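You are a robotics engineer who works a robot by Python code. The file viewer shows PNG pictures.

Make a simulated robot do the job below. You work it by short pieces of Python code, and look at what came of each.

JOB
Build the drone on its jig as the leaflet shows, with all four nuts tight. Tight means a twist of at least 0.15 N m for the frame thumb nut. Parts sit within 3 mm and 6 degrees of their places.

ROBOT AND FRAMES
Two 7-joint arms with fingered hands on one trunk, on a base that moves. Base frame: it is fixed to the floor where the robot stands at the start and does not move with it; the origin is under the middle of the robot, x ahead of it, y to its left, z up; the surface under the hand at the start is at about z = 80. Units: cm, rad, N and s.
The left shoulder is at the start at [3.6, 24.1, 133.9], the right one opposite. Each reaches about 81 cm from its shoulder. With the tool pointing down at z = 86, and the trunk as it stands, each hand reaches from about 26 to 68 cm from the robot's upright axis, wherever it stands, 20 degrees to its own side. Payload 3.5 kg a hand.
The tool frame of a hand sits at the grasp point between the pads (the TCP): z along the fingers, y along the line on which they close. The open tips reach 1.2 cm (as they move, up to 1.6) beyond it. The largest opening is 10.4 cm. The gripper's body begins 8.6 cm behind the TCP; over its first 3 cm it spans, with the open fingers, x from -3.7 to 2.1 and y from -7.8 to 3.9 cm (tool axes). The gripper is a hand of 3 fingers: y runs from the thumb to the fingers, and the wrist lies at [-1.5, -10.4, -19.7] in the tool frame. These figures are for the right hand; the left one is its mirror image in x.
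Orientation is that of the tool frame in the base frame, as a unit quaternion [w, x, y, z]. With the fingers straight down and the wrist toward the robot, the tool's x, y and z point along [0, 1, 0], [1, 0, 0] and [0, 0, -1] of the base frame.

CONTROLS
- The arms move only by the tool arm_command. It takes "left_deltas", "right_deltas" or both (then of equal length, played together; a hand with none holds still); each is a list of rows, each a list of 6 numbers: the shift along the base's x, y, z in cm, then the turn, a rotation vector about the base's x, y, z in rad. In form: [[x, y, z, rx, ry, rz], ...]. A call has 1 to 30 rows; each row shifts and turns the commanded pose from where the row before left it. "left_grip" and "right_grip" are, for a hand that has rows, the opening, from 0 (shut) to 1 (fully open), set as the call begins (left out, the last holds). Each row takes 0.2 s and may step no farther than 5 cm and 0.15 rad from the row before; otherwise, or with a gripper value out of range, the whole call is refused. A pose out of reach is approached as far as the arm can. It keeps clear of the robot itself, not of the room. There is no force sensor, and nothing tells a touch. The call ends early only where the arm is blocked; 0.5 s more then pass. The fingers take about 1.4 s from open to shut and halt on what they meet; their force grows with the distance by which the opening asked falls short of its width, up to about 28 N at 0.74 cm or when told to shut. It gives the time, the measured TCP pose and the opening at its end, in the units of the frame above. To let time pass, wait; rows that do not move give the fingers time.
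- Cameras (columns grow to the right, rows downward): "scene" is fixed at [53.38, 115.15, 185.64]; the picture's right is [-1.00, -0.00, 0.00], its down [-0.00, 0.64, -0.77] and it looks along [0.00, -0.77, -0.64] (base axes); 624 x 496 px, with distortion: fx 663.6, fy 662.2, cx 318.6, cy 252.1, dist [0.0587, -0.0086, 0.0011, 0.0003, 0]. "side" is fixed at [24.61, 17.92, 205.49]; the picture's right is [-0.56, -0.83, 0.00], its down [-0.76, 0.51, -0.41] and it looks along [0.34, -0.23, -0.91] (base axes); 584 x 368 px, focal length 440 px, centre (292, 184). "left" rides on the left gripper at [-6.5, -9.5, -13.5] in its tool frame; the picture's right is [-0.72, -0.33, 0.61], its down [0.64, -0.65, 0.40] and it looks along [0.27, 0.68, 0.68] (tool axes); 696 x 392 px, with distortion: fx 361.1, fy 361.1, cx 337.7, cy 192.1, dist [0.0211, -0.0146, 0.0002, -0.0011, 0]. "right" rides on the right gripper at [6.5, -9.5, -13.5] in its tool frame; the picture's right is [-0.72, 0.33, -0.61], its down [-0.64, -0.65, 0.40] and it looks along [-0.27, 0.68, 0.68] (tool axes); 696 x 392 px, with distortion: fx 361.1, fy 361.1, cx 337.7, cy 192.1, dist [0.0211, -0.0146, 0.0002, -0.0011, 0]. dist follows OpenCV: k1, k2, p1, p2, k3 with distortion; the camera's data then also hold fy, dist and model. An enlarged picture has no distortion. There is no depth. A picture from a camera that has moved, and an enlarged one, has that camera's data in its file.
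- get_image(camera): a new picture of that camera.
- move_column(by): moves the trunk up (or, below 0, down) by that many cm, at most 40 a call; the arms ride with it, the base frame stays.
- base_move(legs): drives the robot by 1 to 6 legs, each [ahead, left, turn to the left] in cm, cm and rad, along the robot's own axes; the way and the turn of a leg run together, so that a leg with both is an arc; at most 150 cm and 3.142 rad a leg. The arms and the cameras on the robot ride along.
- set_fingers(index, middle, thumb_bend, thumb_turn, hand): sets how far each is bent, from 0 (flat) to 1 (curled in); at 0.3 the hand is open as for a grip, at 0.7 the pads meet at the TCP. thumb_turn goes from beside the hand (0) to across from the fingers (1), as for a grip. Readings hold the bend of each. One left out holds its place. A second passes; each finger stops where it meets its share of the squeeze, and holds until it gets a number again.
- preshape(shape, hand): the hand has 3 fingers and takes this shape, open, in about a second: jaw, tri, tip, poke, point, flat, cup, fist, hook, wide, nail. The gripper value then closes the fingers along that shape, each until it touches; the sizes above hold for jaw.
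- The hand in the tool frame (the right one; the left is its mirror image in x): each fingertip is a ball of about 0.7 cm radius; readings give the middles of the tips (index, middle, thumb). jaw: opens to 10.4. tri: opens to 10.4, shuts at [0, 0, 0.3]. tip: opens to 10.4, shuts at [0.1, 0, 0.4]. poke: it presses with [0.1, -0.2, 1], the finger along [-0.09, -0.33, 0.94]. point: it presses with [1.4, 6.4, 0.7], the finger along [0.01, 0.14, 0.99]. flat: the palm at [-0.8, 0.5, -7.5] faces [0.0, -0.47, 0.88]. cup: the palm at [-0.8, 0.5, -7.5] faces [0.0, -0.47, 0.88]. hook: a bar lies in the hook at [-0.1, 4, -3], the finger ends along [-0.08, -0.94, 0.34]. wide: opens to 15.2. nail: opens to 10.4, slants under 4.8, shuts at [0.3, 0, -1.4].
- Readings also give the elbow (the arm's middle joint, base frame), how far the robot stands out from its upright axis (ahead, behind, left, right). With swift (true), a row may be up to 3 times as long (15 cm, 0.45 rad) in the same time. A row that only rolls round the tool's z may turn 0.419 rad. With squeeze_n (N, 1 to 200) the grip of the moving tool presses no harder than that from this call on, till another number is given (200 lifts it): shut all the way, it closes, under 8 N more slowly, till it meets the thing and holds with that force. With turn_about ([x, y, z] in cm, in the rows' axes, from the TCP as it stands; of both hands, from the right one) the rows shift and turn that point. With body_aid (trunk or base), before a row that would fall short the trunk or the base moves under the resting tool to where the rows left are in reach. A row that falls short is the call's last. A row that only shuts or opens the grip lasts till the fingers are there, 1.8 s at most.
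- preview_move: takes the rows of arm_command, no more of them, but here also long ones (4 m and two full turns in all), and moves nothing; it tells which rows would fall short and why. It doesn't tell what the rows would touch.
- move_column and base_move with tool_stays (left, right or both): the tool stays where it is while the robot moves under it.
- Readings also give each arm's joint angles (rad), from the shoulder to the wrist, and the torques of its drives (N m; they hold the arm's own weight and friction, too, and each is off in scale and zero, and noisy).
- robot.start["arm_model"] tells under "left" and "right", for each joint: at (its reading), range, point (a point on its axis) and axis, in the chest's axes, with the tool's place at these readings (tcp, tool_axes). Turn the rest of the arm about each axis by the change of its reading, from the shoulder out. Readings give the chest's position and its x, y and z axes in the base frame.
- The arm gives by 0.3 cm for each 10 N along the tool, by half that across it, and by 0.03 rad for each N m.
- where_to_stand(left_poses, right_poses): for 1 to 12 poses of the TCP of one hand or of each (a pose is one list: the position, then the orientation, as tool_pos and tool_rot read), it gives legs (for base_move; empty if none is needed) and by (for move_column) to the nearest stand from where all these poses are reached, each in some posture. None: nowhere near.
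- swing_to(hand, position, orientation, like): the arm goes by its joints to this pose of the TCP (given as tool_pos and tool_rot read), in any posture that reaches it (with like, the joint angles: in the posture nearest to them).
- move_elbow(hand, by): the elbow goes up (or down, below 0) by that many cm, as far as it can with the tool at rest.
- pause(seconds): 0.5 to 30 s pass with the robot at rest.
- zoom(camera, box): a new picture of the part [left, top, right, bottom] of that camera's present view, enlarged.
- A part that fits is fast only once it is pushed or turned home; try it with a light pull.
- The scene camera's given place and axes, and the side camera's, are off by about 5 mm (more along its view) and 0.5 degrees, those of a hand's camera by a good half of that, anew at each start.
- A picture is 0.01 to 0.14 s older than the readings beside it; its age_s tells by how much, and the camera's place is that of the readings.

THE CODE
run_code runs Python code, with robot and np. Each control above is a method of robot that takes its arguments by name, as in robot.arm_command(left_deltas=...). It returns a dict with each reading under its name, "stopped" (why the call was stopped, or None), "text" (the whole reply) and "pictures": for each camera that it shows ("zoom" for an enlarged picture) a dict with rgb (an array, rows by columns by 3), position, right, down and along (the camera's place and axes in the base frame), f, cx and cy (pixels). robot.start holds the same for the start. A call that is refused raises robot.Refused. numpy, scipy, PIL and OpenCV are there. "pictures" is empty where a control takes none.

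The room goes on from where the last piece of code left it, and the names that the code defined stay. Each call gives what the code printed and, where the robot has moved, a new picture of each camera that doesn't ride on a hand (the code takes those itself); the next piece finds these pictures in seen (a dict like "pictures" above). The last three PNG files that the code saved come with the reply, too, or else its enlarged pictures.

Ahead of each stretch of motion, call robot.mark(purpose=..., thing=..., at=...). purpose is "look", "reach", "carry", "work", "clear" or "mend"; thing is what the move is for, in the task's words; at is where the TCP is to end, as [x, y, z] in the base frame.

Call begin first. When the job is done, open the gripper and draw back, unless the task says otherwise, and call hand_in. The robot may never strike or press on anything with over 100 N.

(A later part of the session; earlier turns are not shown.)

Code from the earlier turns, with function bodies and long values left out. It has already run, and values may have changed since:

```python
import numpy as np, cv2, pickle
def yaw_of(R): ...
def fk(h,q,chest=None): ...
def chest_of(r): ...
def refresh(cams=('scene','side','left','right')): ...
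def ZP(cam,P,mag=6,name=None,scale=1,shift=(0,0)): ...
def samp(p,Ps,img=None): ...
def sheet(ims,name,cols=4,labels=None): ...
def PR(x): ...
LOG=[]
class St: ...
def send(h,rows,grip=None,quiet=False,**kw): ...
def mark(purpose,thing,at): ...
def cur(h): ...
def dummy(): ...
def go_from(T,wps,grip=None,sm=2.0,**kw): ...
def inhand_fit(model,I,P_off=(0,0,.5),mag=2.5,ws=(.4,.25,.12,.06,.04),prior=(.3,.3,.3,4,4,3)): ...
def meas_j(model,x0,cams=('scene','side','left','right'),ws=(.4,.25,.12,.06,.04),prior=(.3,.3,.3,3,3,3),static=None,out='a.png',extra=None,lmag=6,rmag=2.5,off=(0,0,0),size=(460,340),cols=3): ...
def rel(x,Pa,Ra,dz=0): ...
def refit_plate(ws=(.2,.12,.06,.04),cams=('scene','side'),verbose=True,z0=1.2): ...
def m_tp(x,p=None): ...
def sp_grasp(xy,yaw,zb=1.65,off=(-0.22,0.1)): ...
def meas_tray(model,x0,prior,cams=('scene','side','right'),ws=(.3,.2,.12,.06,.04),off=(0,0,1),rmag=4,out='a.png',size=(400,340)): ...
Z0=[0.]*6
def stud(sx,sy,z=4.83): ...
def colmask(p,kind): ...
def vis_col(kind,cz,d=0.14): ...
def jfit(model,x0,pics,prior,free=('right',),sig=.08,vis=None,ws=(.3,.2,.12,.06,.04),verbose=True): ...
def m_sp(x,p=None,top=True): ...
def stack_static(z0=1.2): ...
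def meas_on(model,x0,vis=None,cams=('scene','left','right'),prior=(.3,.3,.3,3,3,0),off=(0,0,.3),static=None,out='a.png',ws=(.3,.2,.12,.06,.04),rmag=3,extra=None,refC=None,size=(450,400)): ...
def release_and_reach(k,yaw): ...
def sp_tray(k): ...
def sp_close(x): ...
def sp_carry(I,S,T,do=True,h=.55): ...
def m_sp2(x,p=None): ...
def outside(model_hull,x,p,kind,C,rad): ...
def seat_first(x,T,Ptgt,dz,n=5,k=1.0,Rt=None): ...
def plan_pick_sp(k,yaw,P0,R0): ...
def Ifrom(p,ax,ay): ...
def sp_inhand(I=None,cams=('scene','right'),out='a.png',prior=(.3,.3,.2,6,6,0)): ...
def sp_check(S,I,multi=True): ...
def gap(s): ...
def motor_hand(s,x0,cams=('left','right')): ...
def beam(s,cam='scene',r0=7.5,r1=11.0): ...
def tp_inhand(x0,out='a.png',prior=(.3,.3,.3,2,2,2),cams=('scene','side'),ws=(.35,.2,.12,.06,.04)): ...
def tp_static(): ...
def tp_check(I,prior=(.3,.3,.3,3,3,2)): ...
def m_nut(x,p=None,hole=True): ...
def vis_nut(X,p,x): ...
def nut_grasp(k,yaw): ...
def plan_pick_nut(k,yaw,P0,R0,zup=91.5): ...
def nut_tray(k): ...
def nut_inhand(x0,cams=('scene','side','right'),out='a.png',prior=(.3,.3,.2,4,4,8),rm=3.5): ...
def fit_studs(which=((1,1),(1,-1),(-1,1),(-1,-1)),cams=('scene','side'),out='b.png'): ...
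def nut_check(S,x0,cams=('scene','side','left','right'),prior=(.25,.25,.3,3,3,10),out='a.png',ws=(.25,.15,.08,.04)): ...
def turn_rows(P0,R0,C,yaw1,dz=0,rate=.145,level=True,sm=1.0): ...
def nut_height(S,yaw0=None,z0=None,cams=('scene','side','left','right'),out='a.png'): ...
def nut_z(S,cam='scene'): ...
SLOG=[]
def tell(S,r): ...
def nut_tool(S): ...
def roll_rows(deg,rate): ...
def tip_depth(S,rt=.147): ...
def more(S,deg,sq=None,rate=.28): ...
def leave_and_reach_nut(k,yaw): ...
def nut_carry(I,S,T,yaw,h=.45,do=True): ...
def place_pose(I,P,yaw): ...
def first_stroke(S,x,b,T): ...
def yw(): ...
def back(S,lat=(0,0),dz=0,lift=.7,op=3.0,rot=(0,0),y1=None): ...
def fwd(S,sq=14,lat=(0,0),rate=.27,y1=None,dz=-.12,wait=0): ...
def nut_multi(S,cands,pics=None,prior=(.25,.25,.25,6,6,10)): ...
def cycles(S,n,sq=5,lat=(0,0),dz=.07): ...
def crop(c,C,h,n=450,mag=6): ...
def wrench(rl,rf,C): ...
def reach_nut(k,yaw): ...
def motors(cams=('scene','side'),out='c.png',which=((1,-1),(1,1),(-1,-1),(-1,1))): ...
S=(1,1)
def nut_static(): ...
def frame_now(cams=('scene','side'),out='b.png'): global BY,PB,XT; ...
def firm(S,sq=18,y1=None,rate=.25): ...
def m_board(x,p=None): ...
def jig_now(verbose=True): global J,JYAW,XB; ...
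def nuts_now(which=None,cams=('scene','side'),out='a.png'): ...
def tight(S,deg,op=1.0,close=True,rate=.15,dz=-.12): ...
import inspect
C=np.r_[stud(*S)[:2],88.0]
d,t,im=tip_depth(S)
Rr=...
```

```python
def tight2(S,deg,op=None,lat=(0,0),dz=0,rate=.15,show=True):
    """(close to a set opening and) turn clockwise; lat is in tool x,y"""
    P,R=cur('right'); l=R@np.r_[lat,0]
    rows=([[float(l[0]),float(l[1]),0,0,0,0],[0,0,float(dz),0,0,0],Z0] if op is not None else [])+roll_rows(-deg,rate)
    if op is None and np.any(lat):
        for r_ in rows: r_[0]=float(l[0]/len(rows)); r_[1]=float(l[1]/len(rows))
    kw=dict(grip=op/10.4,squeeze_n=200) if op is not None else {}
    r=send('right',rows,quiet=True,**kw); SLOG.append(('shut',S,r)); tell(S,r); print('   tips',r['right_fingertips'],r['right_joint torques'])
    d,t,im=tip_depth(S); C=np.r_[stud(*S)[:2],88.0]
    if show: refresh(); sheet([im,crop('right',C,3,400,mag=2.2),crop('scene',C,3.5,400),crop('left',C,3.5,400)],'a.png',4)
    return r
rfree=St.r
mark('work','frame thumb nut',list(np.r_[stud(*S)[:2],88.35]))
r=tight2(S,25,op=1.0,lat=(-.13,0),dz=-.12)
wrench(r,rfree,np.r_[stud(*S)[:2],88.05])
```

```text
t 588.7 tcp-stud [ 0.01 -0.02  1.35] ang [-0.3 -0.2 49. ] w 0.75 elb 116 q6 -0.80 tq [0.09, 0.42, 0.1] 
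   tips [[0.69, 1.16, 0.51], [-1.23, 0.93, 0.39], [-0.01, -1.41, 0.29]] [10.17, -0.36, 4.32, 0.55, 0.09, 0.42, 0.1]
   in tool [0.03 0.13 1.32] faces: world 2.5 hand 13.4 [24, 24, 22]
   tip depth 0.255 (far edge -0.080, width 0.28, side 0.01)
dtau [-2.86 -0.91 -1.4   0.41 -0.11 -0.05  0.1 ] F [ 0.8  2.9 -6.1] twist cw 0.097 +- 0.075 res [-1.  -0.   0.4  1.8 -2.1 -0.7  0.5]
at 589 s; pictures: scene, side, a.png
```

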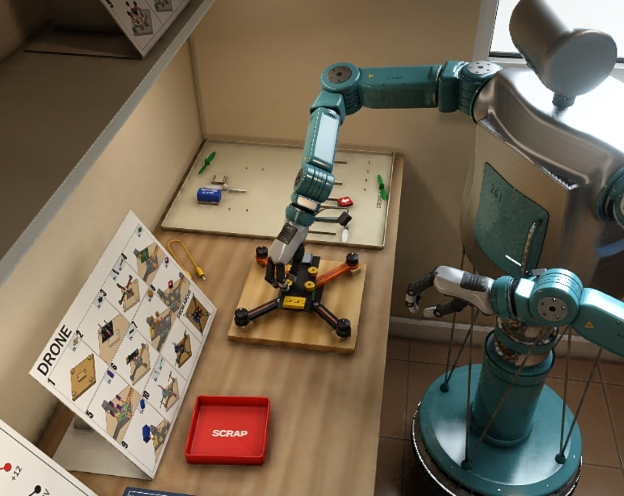

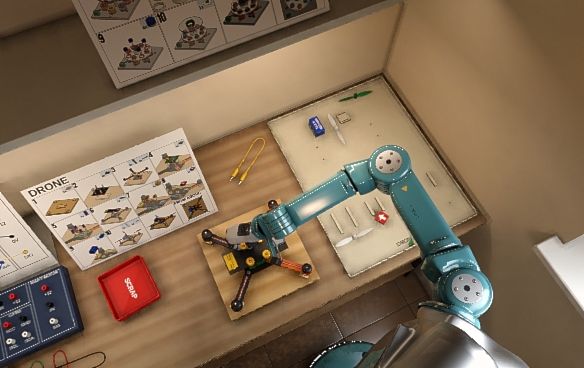

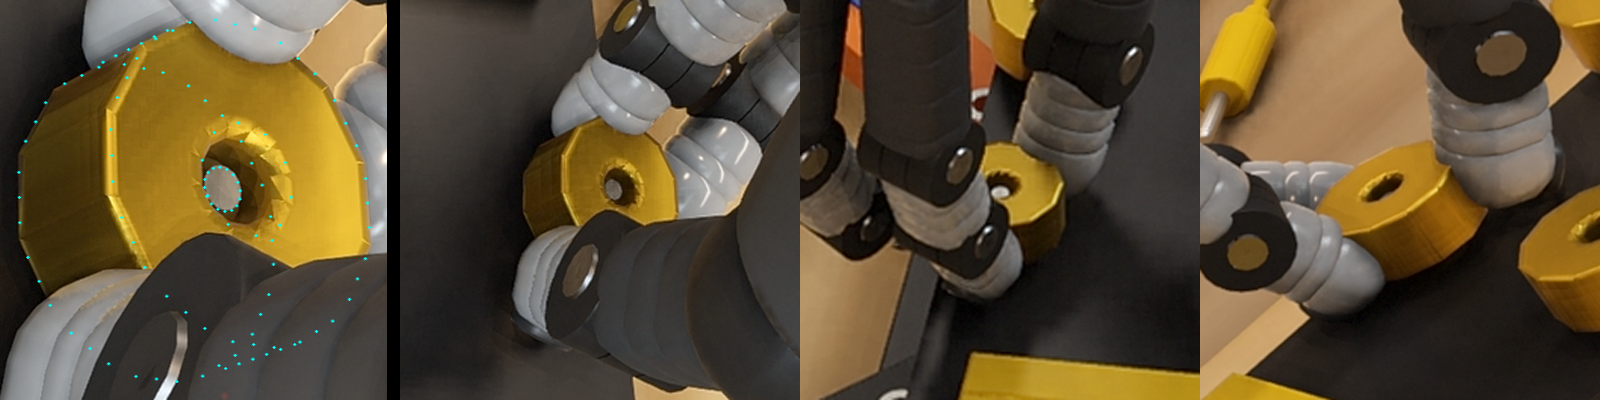

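```python
r=tight2(S,12)
wrench(r,rfree,np.r_[stud(*S)[:2],88.05])
```

```text
t 590.1 tcp-stud [-0.12  0.09  1.41] ang [-0.3  0.1 36.9] w 0.53 elb 116 q6 -0.95 tq [0.21, -0.26, -0.09] 
   tips [[0.66, 1.14, 0.48], [-1.16, 0.92, 0.41], [-0.11, -1.36, 0.31]] [10.03, 0.64, 3.62, 0.33, 0.21, -0.26, -0.09]
   in tool [-0.09 -0.04  1.39] faces: world 1.8 hand 24.8 [24, 24, 24]
   tip depth 0.254 (far edge -0.075, width 0.38, side -0.01)
dtau [-3.    0.09 -2.1   0.19  0.01 -0.73 -0.09] F [-0.1 -1.3 -4.7] twist cw 0.024 +- 0.073 res [-1.1 -1.1  0.2  1.9 -2.2 -1.3  0.4]
at 591 s; pictures: scene, side, a.png
```

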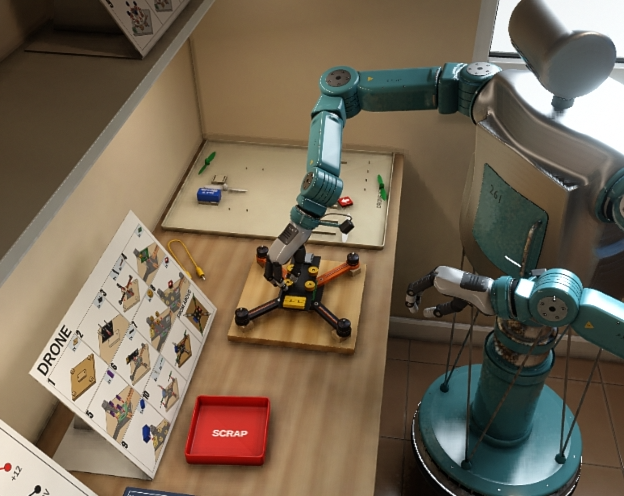

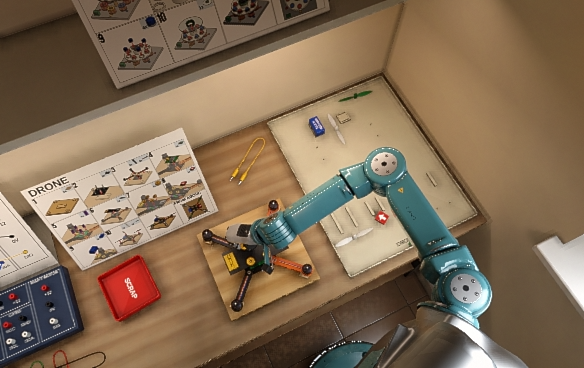

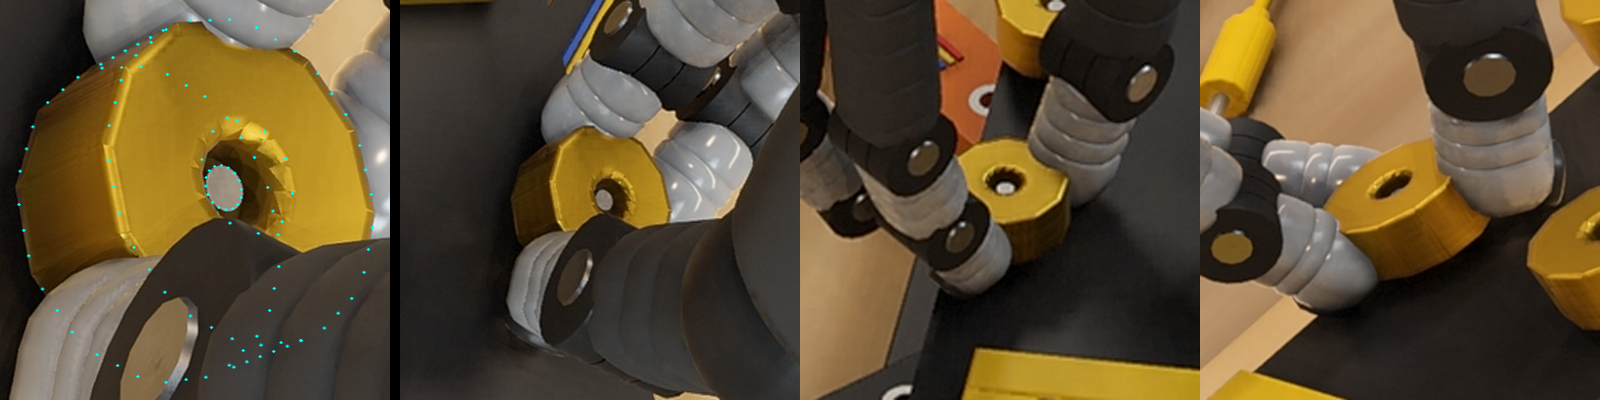

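```python
print(len(LOG),type(LOG[0]), LOG[0] if not isinstance(LOG[0],dict) else list(LOG[0].keys())[:30])
print(len(SLOG))
print(St.r['right_bend'])
a=robot.get_image(camera='right'); b=robot.get_image(camera='right')
print(a.keys()); print(a.get('right_joint torques'),b.get('right_joint torques'),a.get('time_s'),b.get('time_s'))
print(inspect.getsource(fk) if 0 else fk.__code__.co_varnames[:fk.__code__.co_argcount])
print(robot.start['arm_model']['right'])
dummy()
```

```text
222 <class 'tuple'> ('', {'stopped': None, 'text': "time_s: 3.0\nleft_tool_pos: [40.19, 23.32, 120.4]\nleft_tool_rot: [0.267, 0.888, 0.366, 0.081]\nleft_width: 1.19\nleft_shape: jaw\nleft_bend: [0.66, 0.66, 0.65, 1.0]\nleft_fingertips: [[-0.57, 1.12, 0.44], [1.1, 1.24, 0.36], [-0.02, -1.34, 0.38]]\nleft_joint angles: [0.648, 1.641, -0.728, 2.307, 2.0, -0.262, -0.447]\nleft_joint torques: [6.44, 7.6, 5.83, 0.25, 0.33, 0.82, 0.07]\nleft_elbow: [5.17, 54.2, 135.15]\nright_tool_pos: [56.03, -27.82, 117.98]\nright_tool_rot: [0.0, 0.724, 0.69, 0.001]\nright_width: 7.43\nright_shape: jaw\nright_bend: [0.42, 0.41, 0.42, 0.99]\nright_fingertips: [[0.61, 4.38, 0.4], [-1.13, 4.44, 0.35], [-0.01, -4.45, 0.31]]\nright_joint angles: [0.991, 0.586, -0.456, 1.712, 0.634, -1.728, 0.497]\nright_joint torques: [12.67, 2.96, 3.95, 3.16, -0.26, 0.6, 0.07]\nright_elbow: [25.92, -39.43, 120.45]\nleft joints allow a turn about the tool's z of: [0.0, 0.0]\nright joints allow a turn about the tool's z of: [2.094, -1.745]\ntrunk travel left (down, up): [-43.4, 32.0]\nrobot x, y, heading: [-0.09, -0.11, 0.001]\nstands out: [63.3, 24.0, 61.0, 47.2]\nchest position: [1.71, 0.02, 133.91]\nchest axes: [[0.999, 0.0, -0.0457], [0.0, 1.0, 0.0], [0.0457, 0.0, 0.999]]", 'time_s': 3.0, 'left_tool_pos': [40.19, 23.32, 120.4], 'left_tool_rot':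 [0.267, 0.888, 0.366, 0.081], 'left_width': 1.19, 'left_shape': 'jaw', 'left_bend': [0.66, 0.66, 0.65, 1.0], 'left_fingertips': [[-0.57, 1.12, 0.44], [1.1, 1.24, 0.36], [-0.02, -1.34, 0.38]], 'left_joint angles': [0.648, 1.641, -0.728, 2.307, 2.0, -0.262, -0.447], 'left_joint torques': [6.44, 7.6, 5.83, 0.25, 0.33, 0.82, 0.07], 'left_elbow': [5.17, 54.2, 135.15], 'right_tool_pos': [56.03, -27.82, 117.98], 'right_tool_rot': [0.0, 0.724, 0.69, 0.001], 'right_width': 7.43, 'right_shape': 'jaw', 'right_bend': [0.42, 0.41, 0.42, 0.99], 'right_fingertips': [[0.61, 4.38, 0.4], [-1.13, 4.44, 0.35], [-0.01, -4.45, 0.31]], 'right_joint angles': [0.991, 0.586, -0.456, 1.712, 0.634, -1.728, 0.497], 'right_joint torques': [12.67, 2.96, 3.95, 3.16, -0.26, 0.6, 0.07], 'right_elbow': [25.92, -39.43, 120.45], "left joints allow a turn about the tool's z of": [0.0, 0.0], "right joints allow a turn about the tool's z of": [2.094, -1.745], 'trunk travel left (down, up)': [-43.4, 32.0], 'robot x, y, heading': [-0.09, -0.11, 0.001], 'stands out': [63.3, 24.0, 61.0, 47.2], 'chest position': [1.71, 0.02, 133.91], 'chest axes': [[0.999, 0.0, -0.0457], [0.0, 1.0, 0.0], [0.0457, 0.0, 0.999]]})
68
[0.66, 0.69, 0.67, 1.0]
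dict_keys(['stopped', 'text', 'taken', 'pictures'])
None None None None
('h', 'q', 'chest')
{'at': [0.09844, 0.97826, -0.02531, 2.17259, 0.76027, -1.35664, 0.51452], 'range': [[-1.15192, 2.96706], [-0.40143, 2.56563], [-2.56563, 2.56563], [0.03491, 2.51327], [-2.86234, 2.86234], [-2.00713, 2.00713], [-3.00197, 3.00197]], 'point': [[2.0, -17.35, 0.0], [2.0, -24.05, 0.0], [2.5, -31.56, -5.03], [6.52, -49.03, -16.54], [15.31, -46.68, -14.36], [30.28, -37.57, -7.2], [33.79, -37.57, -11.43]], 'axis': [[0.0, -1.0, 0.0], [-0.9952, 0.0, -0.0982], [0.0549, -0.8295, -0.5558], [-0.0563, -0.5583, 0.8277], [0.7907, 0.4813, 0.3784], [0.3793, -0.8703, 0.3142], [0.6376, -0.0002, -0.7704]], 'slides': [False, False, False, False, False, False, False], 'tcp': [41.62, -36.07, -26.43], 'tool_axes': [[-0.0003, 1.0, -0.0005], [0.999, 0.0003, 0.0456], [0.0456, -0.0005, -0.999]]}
at 591 s; pictures: z.png
```

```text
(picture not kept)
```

```python
RS=[r for _,r in LOG if 'right_joint torques' in r]
ids={id(r) for r in RS}
RS+= [r for _,_,r in SLOG if id(r) not in ids]
RS.sort(key=lambda r:r['time_s'])
am=robot.start['arm_model']['right']
def links(r):
    q=np.array(r['right_joint angles']); Rc=np.array(r['chest axes']).T; R=Rc.copy(); Rs=[]
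    for i in range(7):
        R=R@Rr.from_rotvec(np.array(am['axis'][i])*(q[i]-am['at'][i])).as_matrix(); Rs.append(R)
    p,Rt,pts,axs=fk('right',q,chest_of(r)); return Rs,np.array(pts)/100,np.array(axs)
def greg(r):
    Rs,pts,axs=links(r); Y=np.zeros((7,28)); g=np.array([0,0,9.81])
    for k in range(7):
        for j in range(k+1):
            u=np.cross(g,axs[j]); Y[j,4*k]=u@(pts[k]-pts[j]); Y[j,4*k+1:4*k+4]=u@Rs[k]
    return Y
shut_ids={id(r) for k,_,r in SLOG if k=='shut'}
Ys=np.array([greg(r) for r in RS]); Ts=np.array([r['right_joint torques'] for r in RS]); Qs=np.array([r['right_joint angles'] for r in RS])
dq=np.r_[np.zeros((1,7)),np.diff(Qs,axis=0)]; sg=np.tanh(dq/.02)
free=np.array([id(r) not in shut_ids for r in RS])
pred=np.zeros_like(Ts); GM=[]
for j in range(7):
    A=np.c_[Ys[:,j],np.ones(len(RS)),sg[:,j]]; w=free.astype(float)
    for it in range(6):
        c=np.linalg.solve((A*w[:,None]).T@A+1e-3*np.eye(A.shape[1]),(A*w[:,None]).T@Ts[:,j]); e=Ts[:,j]-A@c; s=1.48*np.median(np.abs(e[free])); w=free/(1+(e/(2*s))**2)
    pred[:,j]=A@c; GM.append((c,s)); print('joint',j+1,'sd %.3f friction %.3f'%(s,c[-1]))
sds=np.array([g[1] for g in GM])
def wr1(r,e,C):
    Rs,pts,axs=links(r); A=np.c_[np.cross(axs,(C/100-pts)),axs]; pr=np.array([15,15,15,.05,.05,2])
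    H=(A/sds[:,None]).T@(A/sds[:,None])+np.diag(1/pr**2); w=np.linalg.solve(H,(A/sds[:,None]).T@(e/sds)); return w,np.sqrt(np.diag(np.linalg.inv(H)))
ix={id(r):i for i,r in enumerate(RS)}
for k,S_,r in SLOG:
    if k!='shut': continue
    i=ix[id(r)]; w,sd=wr1(r,Ts[i]-pred[i],np.r_[stud(*S_)[:2],88.0]); q=r['right_tool_rot']; R=Rr.from_quat([q[1],q[2],q[3],q[0]]).as_matrix(); ft=np.array(r['right_fingertips'])
    print(S_,'t %.0f'%r['time_s'],'yaw %.0f'%yaw_of(R),'w %.1f'%r['right_width'],'x',ft[:,0].round(2),'Ftool',(R.T@w[:3]).round(1),'cw %.2f+-%.2f'%(-w[5],sd[5]))
dummy()
```

```text
joint 1 sd 0.421 friction 0.195
joint 2 sd 0.529 friction 0.030
joint 3 sd 0.311 friction 0.010
joint 4 sd 0.262 friction -0.049
joint 5 sd 0.097 friction -0.006
joint 6 sd 0.080 friction 0.027
joint 7 sd 0.046 friction -0.010
(1, -1) t 300 yaw -35 w 1.1 x [ 0.62 -1.1  -0.04] Ftool [-2.5  1.6 -3.1] cw 0.08+-0.06
(1, -1) t 307 yaw -35 w 1.4 x [ 0.63 -1.06  0.1 ] Ftool [ 2.  -0.1  0. ] cw 0.06+-0.06
(1, -1) t 314 yaw -35 w 1.5 x [ 0.68 -1.14  0.04] Ftool [-4.5  0.3 -1. ] cw 0.03+-0.06
(1, -1) t 321 yaw -35 w 1.4 x [ 0.62 -1.08 -0.01] Ftool [ 2.6  0.8 -0.5] cw 0.07+-0.06
(1, -1) t 328 yaw -35 w 1.6 x [ 0.72 -1.1   0.  ] Ftool [-1.7  1.  -0.9] cw 0.05+-0.06
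(1, -1) t 335 yaw -35 w 1.3 x [ 0.63 -1.15 -0.01] Ftool [-0.2 -2.5  2.1] cw 0.09+-0.06
(1, -1) t 341 yaw 70 w 1.2 x [ 0.56 -1.07 -0.02] Ftool [-1.6 -1.9  0.9] cw 0.09+-0.07
(1, -1) t 343 yaw -35 w 1.1 x [ 0.56 -1.14 -0.09] Ftool [ 0.9 -1.3  1.7] cw 0.01+-0.06
(-1, 1) t 359 yaw -35 w 1.4 x [ 0.66 -1.09 -0.09] Ftool [-0.4 -0.4 -0.8] cw 0.09+-0.06
(-1, 1) t 367 yaw -35 w 1.3 x [ 0.58 -1.12  0.04] Ftool [-0.7  0.9  0.8] cw 0.06+-0.06
(-1, 1) t 375 yaw -35 w 1.5 x [ 0.66 -1.1  -0.19] Ftool [2.4 3.  1.2] cw 0.06+-0.06
(-1, 1) t 383 yaw -35 w 1.5 x [ 0.65 -1.09 -0.14] Ftool [ 1.   2.8 -0.2] cw -0.04+-0.06
(-1, 1) t 390 yaw -35 w 1.2 x [ 0.54 -1.18 -0.04] Ftool [ 3.5  2.5 -0.9] cw 0.05+-0.06
(-1, 1) t 399 yaw -35 w 1.7 x [ 0.45 -1.12 -0.06] Ftool [ 1.3  2.5 -1.3] cw 0.07+-0.06
(-1, 1) t 406 yaw -35 w 1.0 x [ 0.63 -1.03 -0.18] Ftool [ 0.   2.9 -1.3] cw 0.02+-0.06
(-1, 1) t 414 yaw -35 w 0.8 x [ 0.61 -1.1   0.2 ] Ftool [-1.6  1.   4.5] cw 0.00+-0.06
(-1, -1) t 433 yaw -33 w 1.2 x [ 0.58 -0.99  0.24] Ftool [ 0.2 -2.5  1.8] cw -0.06+-0.06
(-1, -1) t 442 yaw -33 w 1.6 x [ 0.58 -1.21  0.09] Ftool [-2.3 -1.   0.5] cw -0.03+-0.06
(-1, -1) t 451 yaw -34 w 1.4 x [ 0.56 -1.08  0.09] Ftool [-2.7 -1.3 -0.2] cw -0.04+-0.06
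(-1, -1) t 459 yaw -33 w 1.0 x [ 0.59 -1.1   0.06] Ftool [-1.5 -0.9  0.7] cw 0.00+-0.06
(-1, -1) t 468 yaw -33 w 0.8 x [ 0.61 -1.1   0.14] Ftool [-5.7 -0.3 -1.1] cw 0.01+-0.06
(-1, -1) t 476 yaw -33 w 0.3 x [ 0.67 -0.99  0.33] Ftool [-2.8 -0.   1.4] cw 0.03+-0.06
(-1, -1) t 485 yaw -33 w 0.5 x [ 0.66 -1.08  0.31] Ftool [-7.  -0.5  1.9] cw -0.01+-0.06
(1, 1) t 511 yaw -41 w 1.4 x [ 0.59 -1.11  0.07] Ftool [-0.6  0.5 -0.1] cw 0.06+-0.06
(1, 1) t 518 yaw -41 w 1.3 x [ 0.6  -1.2   0.01] Ftool [-3.4 -1.4 -1.2] cw -0.00+-0.06
(1, 1) t 525 yaw -41 w 1.1 x [ 0.58 -1.11  0.02] Ftool [-0.4  0.4  0.8] cw -0.02+-0.06
(1, 1) t 532 yaw -41 w 1.3 x [ 0.61 -1.05 -0.16] Ftool [ 1.   0.9 -1.2] cw -0.04+-0.06
(1, 1) t 539 yaw -41 w 1.0 x [ 0.58 -1.1  -0.07] Ftool [-0.8  0.2 -0.2] cw -0.00+-0.06
(1, 1) t 546 yaw -41 w 1.0 x [ 0.62 -1.05  0.01] Ftool [-2.3  0.3 -0. ] cw -0.05+-0.06
(1, 1) t 553 yaw -41 w 0.1 x [ 0.68 -1.16 -0.08] Ftool [-0.3 -0.3  2. ] cw -0.06+-0.06
(1, 1) t 561 yaw -41 w 1.1 x [ 0.66 -1.18 -0.09] Ftool [0.4 1.6 0.8] cw -0.02+-0.06
(1, 1) t 568 yaw -41 w 0.6 x [ 0.85 -1.07 -0.38] Ftool [0.5 2.  0.2] cw -0.06+-0.06
(1, 1) t 577 yaw -41 w 0.1 x [ 0.5  -1.2   1.22] Ftool [-2.9 -8.3  0.4] cw 0.04+-0.06
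(1, 1) t 584 yaw 89 w 1.4 x [ 0.69 -1.09 -0.25] Ftool [-0.2  0.7  0.4] cw 0.09+-0.06
(1, 1) t 585 yaw 74 w 1.5 x [ 0.66 -1.09  0.62] Ftool [-2.6 -2.6  0.1] cw 0.10+-0.07
(1, 1) t 589 yaw 49 w 0.8 x [ 0.69 -1.23 -0.01] Ftool [1.4 1.3 5.3] cw 0.03+-0.06
(1, 1) t 590 yaw 37 w 0.5 x [ 0.66 -1.16 -0.11] Ftool [-0.9 -2.2  4.2] cw -0.06+-0.06
at 591 s; pictures: z.png
```

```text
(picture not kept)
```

```python
def wr(r,S):
    e=np.array(r['right_joint torques'])-np.array([np.r_[greg(r)[j],1,0]@GM[j][0] for j in range(7)]); w,sd=wr1(r,e,np.r_[stud(*S)[:2],88.0]); q=r['right_tool_rot']; R=Rr.from_quat([q[1],q[2],q[3],q[0]]).as_matrix()
    print('   Ftool',(R.T@w[:3]).round(1),'cw %.2f+-%.2f'%(-w[5],sd[5])); return w
def report(S,r,show=True):
    tell(S,r); print('   tips',r['right_fingertips']); wr(r,S)
    d,t,im=tip_depth(S); C=np.r_[stud(*S)[:2],88.0]
    if show: refresh(); sheet([im,crop('right',C,3,400,mag=2.2),crop('scene',C,3.5,400),crop('left',C,3.5,400)],'a.png',4)
r=send('right',[[0,0,0,0,0,-.415]]*2,quiet=True); SLOG.append(('shut',S,r)); report(S,r)
```

```text
t 592.3 tcp-stud [0.03 0.08 1.3 ] ang [  0.2   0.1 -10.7] w 0.83 elb 114 q6 -1.57 tq [-0.16, 0.04, -0.05] 
   tips [[0.67, 1.2, 0.42], [-1.08, 0.93, 0.4], [-0.1, -1.45, 0.32]]
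   Ftool [0.2 0.4 4.8] cw -0.10+-0.06
   in tool [-0.08  0.01  1.54] faces: world 7.9 hand 18.7 [22, 23, 21]
   tip depth 0.205 (far edge -0.030, width 0.31, side 0.00)
at 592 s; pictures: scene, side, a.png
```

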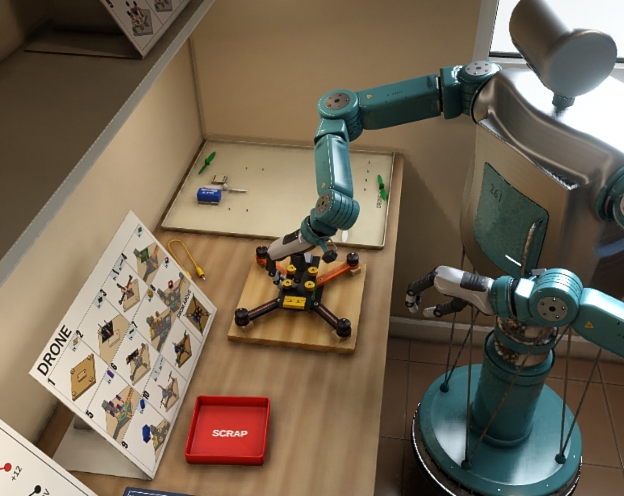

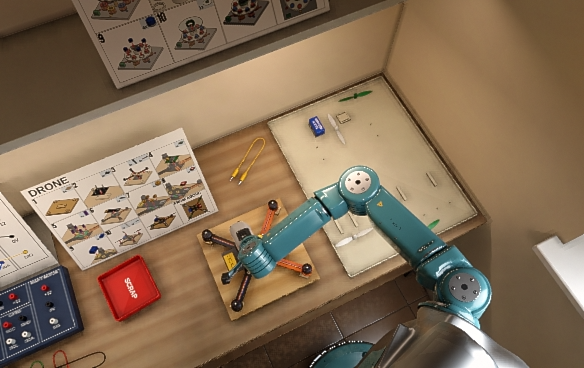

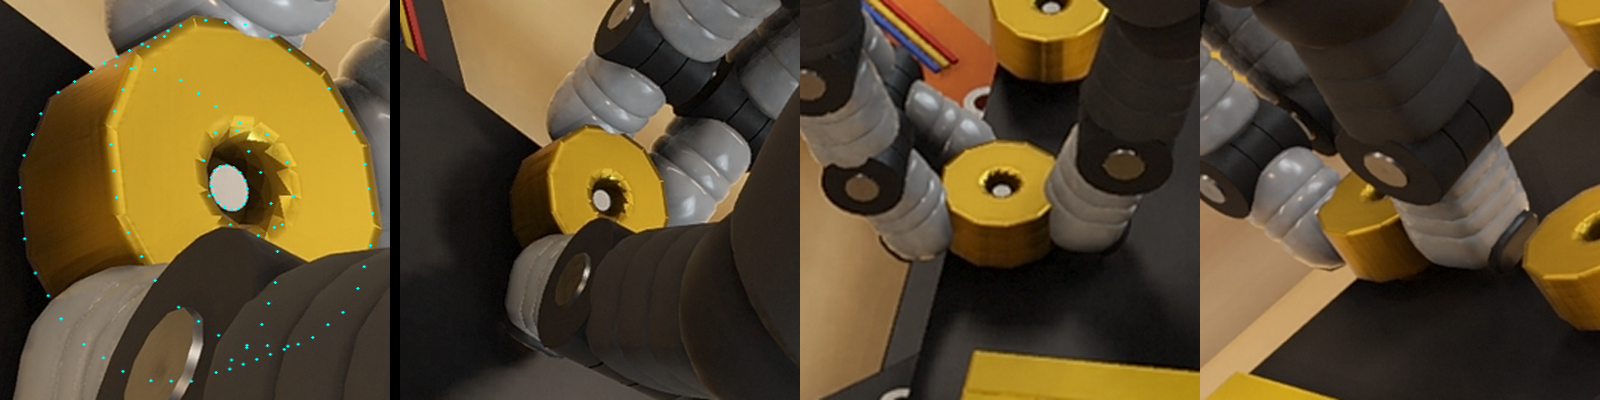

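```python
refresh()
C=np.r_[stud(*S)[:2],87.6]
for s in [(1,1),(-1,1)]: print(nut_z(s))
sheet([crop('scene',C,2.0,600),crop('scene',np.r_[stud(-1,1)[:2],87.6],2.0,600),crop('left',C,2.5,600)],'a.png',3)
```

```text
gap [np.float64(0.017), np.float64(0.015), np.float64(0.017)] yaw [np.float64(9.8), np.float64(10.0), np.float64(10.9)] dx -0.00
(array([60.33 ,  9.771, 87.058,  0.   ,  0.   ,  9.843]), {'position': array([ 53.38, 115.15, 185.64]), 'right': array([-1.   , -0.003,  0.   ]), 'down': array([-0.002,  0.643, -0.765]), 'along': array([ 0.002, -0.765, -0.643]), 'f': 3978.2, 'cx': 498.9, 'cy': 57.8, 'age_s': 0.047, 'rgb': array([[[133, 100,  65],
        [132,  98,  64],
        [133,  99,  65],
        ...,
        [108,  85,  54],
        [107,  85,  53],
        [111,  89,  56]],

       [[134, 101,  65],
        [132,  98,  64],
        [130,  97,  63],
        ...,
        [ 97,  74,  44],
        [ 96,  74,  43],
        [ 94,  72,  40]],

       [[133, 100,  64],
        [129,  96,  61],
        [130,  96,  63],
        ...,
        [ 94,  71,  41],
        [ 94,  71,  40],
        [ 92,  70,  39]],

       ...,

       [[106,  78,  47],
        [103,  74,  43],
        [ 99,  71,  41],
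        ...,
        [ 31,  28,  28],
        [ 33,  31,  31],
        [ 33,  31,  31]],

       [[103,  76,  45],
        [ 99,  71,  41],
        [ 96,  69,  39],
        ...,
        [ 31,  28,  28],
        [ 33,  30,  30],
        [ 35,  32,  32]],

       [[101,  75,  44],
        [ 94,  68,  37],
        [ 93,  66,  36],
        ...,
        [ 32,  29,  29],
        [ 35,  32,  31],
        [ 35,  32,  32]]], shape=(497, 624, 3), dtype=uint8), 'cam': 'scene', '_R': array([[-1.   , -0.002,  0.002],
       [-0.003,  0.643, -0.765],
       [ 0.   , -0.765, -0.643]]), '_f': array([[[0.721, 0.624, 0.503],
        [0.72 , 0.622, 0.501],
        [0.718, 0.62 , 0.5  ],
        ...,
        [0.632, 0.557, 0.435],
        [0.632, 0.558, 0.433],
        [0.632, 0.559, 0.432]],

       [[0.721, 0.623, 0.501],
        [0.719, 0.62 , 0.5  ],
        [0.716, 0.618, 0.498],
        ...,
        [0.621, 0.545, 0.42 ],
        [0.62 , 0.544, 0.417],
        [0.619, 0.544, 0.415]],

       [[0.72 , 0.622, 0.5  ],
        [0.717, 0.619, 0.498],
        [0.714, 0.615, 0.497],
        ...,
        [0.608, 0.53 , 0.402],
        [0.607, 0.529, 0.4  ],
        [0.606, 0.529, 0.398]],

       ...,

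       [[0.641, 0.547, 0.421],
        [0.635, 0.54 , 0.413],
        [0.622, 0.527, 0.401],
        ...,
        [0.351, 0.336, 0.334],
        [0.357, 0.343, 0.342],
        [0.358, 0.345, 0.344]],

       [[0.629, 0.537, 0.41 ],
        [0.624, 0.53 , 0.402],
        [0.614, 0.52 , 0.392],
        ...,
        [0.35 , 0.333, 0.332],
        [0.36 , 0.344, 0.344],
        [0.364, 0.349, 0.348]],

       [[0.624, 0.533, 0.404],
        [0.618, 0.526, 0.396],
        [0.61 , 0.516, 0.387],
        ...,
        [0.351, 0.334, 0.333],
        [0.362, 0.346, 0.345],
        [0.367, 0.351, 0.349]]], shape=(497, 624, 3), dtype=float32), '_mgold': array([[False, False, False, ..., False, False, False],
       [False, False, False, ..., False, False, False],
       [False, False, False, ..., False, False, False],
       ...,
       [False, False, False, ..., False, False, False],
       [False, False, False, ..., False, False, False],
       [False, False, False, ..., False, False, False]], shape=(497, 624))})
gap [np.float64(0.087), np.float64(0.087), np.float64(0.088)] yaw [np.float64(23.4), np.float64(17.7), np.float64(22.8)] dx -0.03
(array([55.557, 10.505, 87.128,  0.   ,  0.   , -6.612]), {'position': array([ 53.38, 115.15, 185.64]), 'right': array([-1.   , -0.003,  0.   ]), 'down': array([-0.002,  0.643, -0.765]), 'along': array([ 0.002, -0.765, -0.643]), 'f': 3982.1, 'cx': 367.7, 'cy': 40.0, 'age_s': 0.047, 'rgb': array([[[141, 103,  69],
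        [142, 105,  70],
        [142, 106,  71],
        ...,
        [ 91,  66,  37],
        [ 90,  66,  35],
        [ 90,  65,  34]],

       [[139, 102,  68],
        [140, 104,  69],
        [140, 105,  70],
        ...,
        [ 88,  63,  35],
        [ 85,  61,  33],
        [ 85,  60,  32]],

       [[137, 101,  66],
        [138, 103,  68],
        [140, 104,  70],
        ...,
        [ 86,  61,  34],
        [ 82,  57,  31],
        [ 83,  58,  32]],

       ...,

       [[109,  77,  40],
        [102,  71,  34],
        [105,  74,  37],
        ...,
        [ 81,  60,  38],
        [ 85,  63,  41],
        [ 86,  62,  41]],

       [[108,  78,  40],
        [102,  72,  34],
        [107,  76,  39],
        ...,
        [ 85,  64,  42],
        [ 87,  67,  44],
        [ 86,  64,  42]],

       [[110,  80,  43],
        [105,  76,  37],
        [108,  78,  39],
        ...,
        [ 87,  67,  44],
        [ 87,  67,  44],
        [ 86,  66,  43]]], shape=(497, 624, 3), dtype=uint8), 'cam': 'scene', '_R': array([[-1.   , -0.002,  0.002],
       [-0.003,  0.643, -0.765],
       [ 0.   , -0.765, -0.643]]), '_f': array([[[0.742, 0.637, 0.52 ],
        [0.743, 0.639, 0.522],
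        [0.743, 0.642, 0.523],
        ...,
        [0.591, 0.503, 0.374],
        [0.587, 0.499, 0.366],
        [0.586, 0.497, 0.363]],

       [[0.74 , 0.636, 0.518],
        [0.741, 0.638, 0.52 ],
        [0.741, 0.641, 0.522],
        ...,
        [0.585, 0.496, 0.368],
        [0.581, 0.491, 0.362],
        [0.579, 0.489, 0.359]],

       [[0.738, 0.635, 0.517],
        [0.739, 0.637, 0.519],
        [0.74 , 0.639, 0.521],
        ...,
        [0.577, 0.488, 0.361],
        [0.573, 0.482, 0.356],
        [0.572, 0.479, 0.353]],

       ...,

       [[0.645, 0.541, 0.382],
        [0.642, 0.538, 0.377],
        [0.646, 0.542, 0.382],
        ...,
        [0.571, 0.493, 0.398],
        [0.577, 0.497, 0.401],
        [0.58 , 0.498, 0.403]],

       [[0.644, 0.544, 0.385],
        [0.642, 0.542, 0.381],
        [0.648, 0.547, 0.388],
        ...,
        [0.577, 0.501, 0.406],
        [0.58 , 0.505, 0.408],
        [0.581, 0.504, 0.408]],

       [[0.646, 0.548, 0.389],
        [0.644, 0.546, 0.385],
        [0.65 , 0.55 , 0.391],
        ...,
        [0.58 , 0.506, 0.411],
        [0.582, 0.509, 0.412],
        [0.582, 0.508, 0.411]]], shape=(497, 624, 3), dtype=float32), '_mgold': array([[False, False, False, ..., False, False, False],
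       [False, False, False, ..., False, False, False],
       [False, False, False, ..., False, False, False],
       ...,
       [ True,  True,  True, ..., False, False, False],
       [ True,  True,  True, ..., False, False, False],
       [ True,  True,  True, ..., False, False, False]], shape=(497, 624))})
at 592 s; pictures: a.png
```

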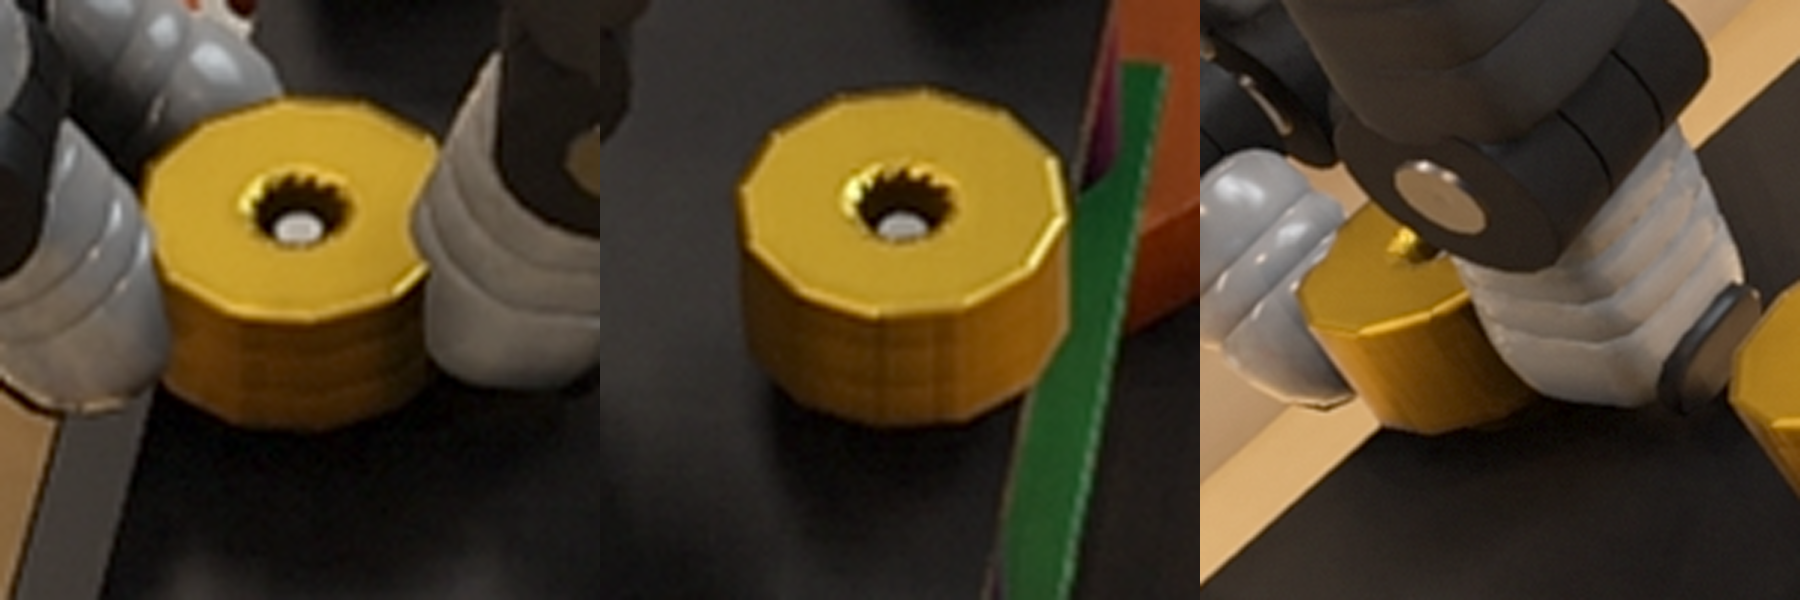

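```python
r=back(S,dz=.1); report(S,r,show=False); x,p=nut_z(S); dummy()
```

```text
t 595.2 tcp-stud [ 0.   -0.14  1.31] ang [ -0.   -0.4 134.5] w 2.81 elb 114 q6 -1.38 tq [0.39, 0.04, 0.09] 
   tips [[0.55, 2.23, 0.34], [-1.1, 2.19, 0.4], [-0.05, -2.3, 0.3]]
   Ftool [-0.  -0.4  0.9] cw 0.06+-0.06
   in tool [-0.02  0.07  1.24] faces: world 8.7 hand 24.3 [37, 37, 38]
   tip depth 0.267 (far edge -0.090, width 0.29, side -0.01)
gap [np.float64(-0.0), np.float64(-0.007), np.float64(-0.002)] yaw [np.float64(7.4), np.float64(7.4), np.float64(7.6)] dx -0.04
at 595 s; pictures: scene, side, z.png
```

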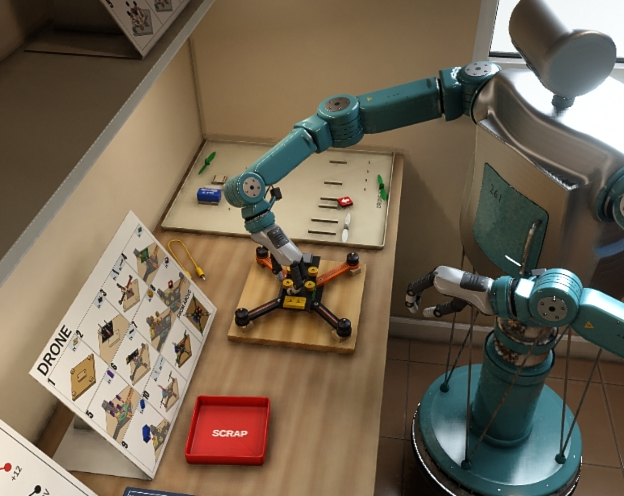

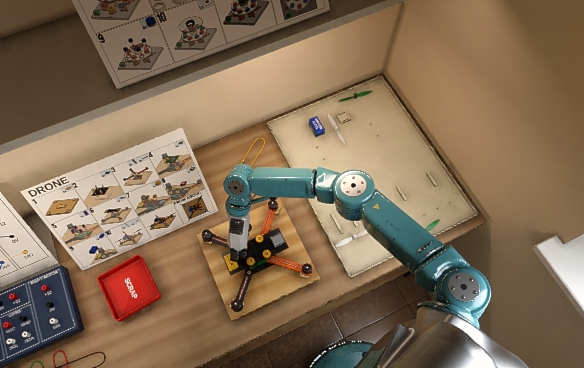

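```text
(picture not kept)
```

```python
def brisk(S,n=3,op=None,lat=(0,0),dz=-.05,show=True,step=.415):
    P,R=cur('right'); l=R@np.r_[lat,0]
    rows=([[float(l[0]),float(l[1]),0,0,0,0],[0,0,float(dz),0,0,0],Z0] if op is not None else [])+[[0.,0.,0.,0.,0.,-step] for _ in range(n)]
    if op is None and np.any(lat): rows[0][0]=float(l[0]); rows[0][1]=float(l[1])
    kw=dict(grip=op/10.4,squeeze_n=200) if op is not None else {}
    r=send('right',rows,quiet=True,**kw); SLOG.append(('shut',S,r)); report(S,r,show); return r
r=brisk(S,3,op=1.0); x,p=nut_z(S)
```

```text
t 597.9 tcp-stud [ 0.02 -0.04  1.42] ang [-0.3 -0.  62.6] w 0.86 elb 118 q6 -0.61 tq [0.09, 0.18, 0.02] 
   tips [[0.65, 1.2, 0.46], [-1.0, 1.02, 0.37], [-0.11, -1.43, 0.31]]
   Ftool [ 0.9 -0.7  3.7] cw -0.04+-0.06
   in tool [ 0.04 -0.02  1.36] faces: world 6.9 hand 4.3 [24, 24, 22]
   tip depth 0.255 (far edge -0.075, width 0.30, side -0.01)
gap [np.float64(0.003), np.float64(0.07), np.float64(0.044)] yaw [np.float64(5.1), np.float64(9.7), np.float64(14.8)] dx -0.04
at 598 s; pictures: scene, side, a.png
```

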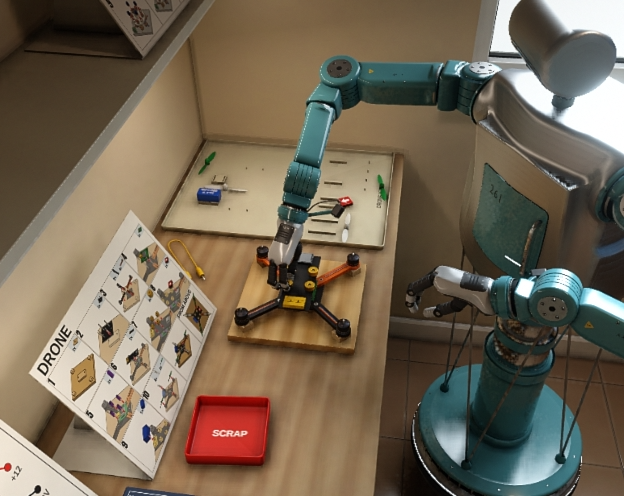

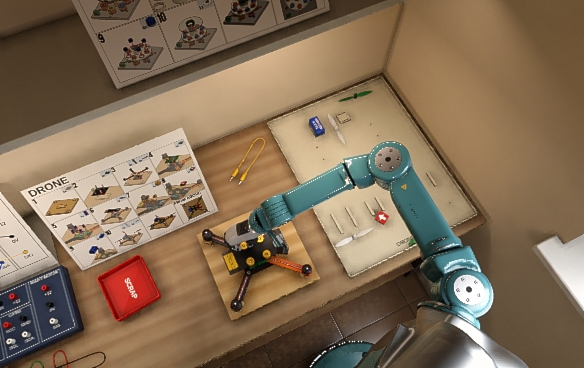

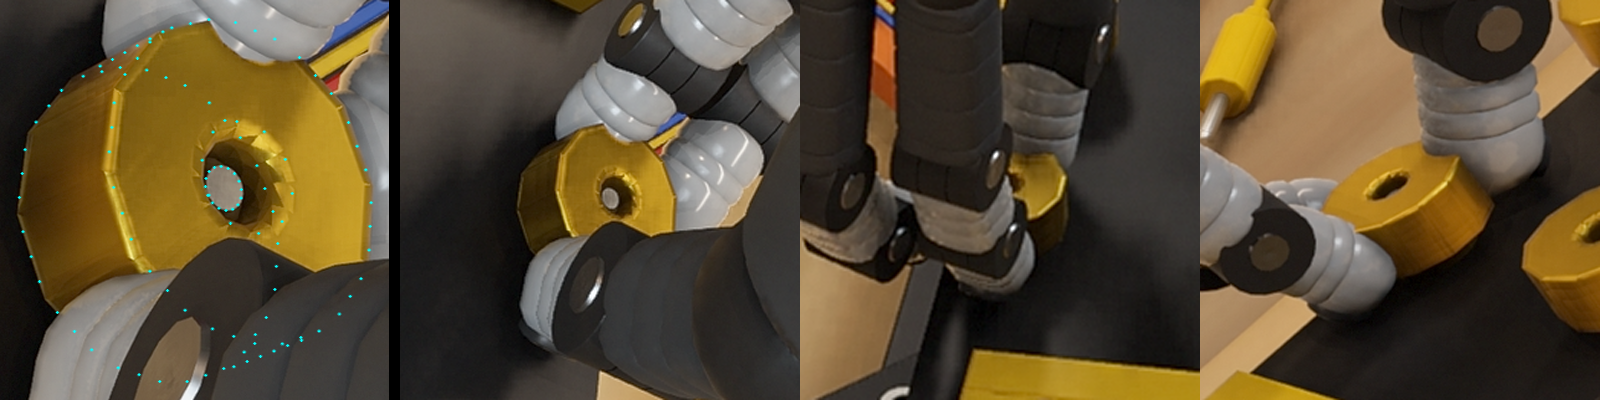

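```python
def topface(S,cam='right'):
    x,t,_=nut_tool(S); p=ZP(cam,x[:3]+[0,0,1.3],5); P,R=PR(np.r_[x[:3],x[3],x[4],0]); s=np.linspace(-1.25,1.25,400); X,Y=np.meshgrid(s,-s)
    return np.stack([samp(p,P+R@[0,0,1.4]+X[...,None]*R[:,0]+Y[...,None]*R[:,1],p['rgb'][...,k].astype(np.float32)) for k in range(3)],-1).clip(0,255).astype(np.uint8)
A0=topface(S)
r=brisk(S,4,show=False); x,p=nut_z(S); A1=topface(S)
def hp(A):
    g=np.log(A[...,:2].astype(np.float32).mean(-1)+5); h=cv2.GaussianBlur(g,(0,0),2)-cv2.GaussianBlur(g,(0,0),20); return np.repeat((128+h*1500).clip(0,255).astype(np.uint8)[...,None],3,-1)
sheet([A0,A1,hp(A0),hp(A1)],'a.png',4)
```

```text
in tool [ 0.04 -0.    1.38] faces: world 5.8 hand 3.2 [25, 24, 21]
t 599.3 tcp-stud [0.19 0.13 1.33] ang [  0.3   0.1 -32.4] w 0.76 elb 113 q6 -1.77 tq [0.74, -0.56, -0.11] 
   tips [[0.65, 1.2, 0.46], [-1.09, 1.21, 0.33], [-0.07, -1.51, 0.38]]
   Ftool [-3.6 -1.1  6.3] cw 0.03+-0.06
   in tool [-0.31  0.09  1.65] faces: world 6.2 hand 8.6 [25, 25, 21]
   tip depth 0.181 (far edge -0.010, width 0.43, side -0.04)
gap [np.float64(0.077), np.float64(0.077), np.float64(0.077)] yaw [np.float64(4.5), np.float64(6.0), np.float64(2.5)] dx -0.05
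   in tool [-0.31  0.08  1.65] faces: world 6.0 hand 8.4 [26, 25, 22]
at 599 s; pictures: scene, side, a.png
```

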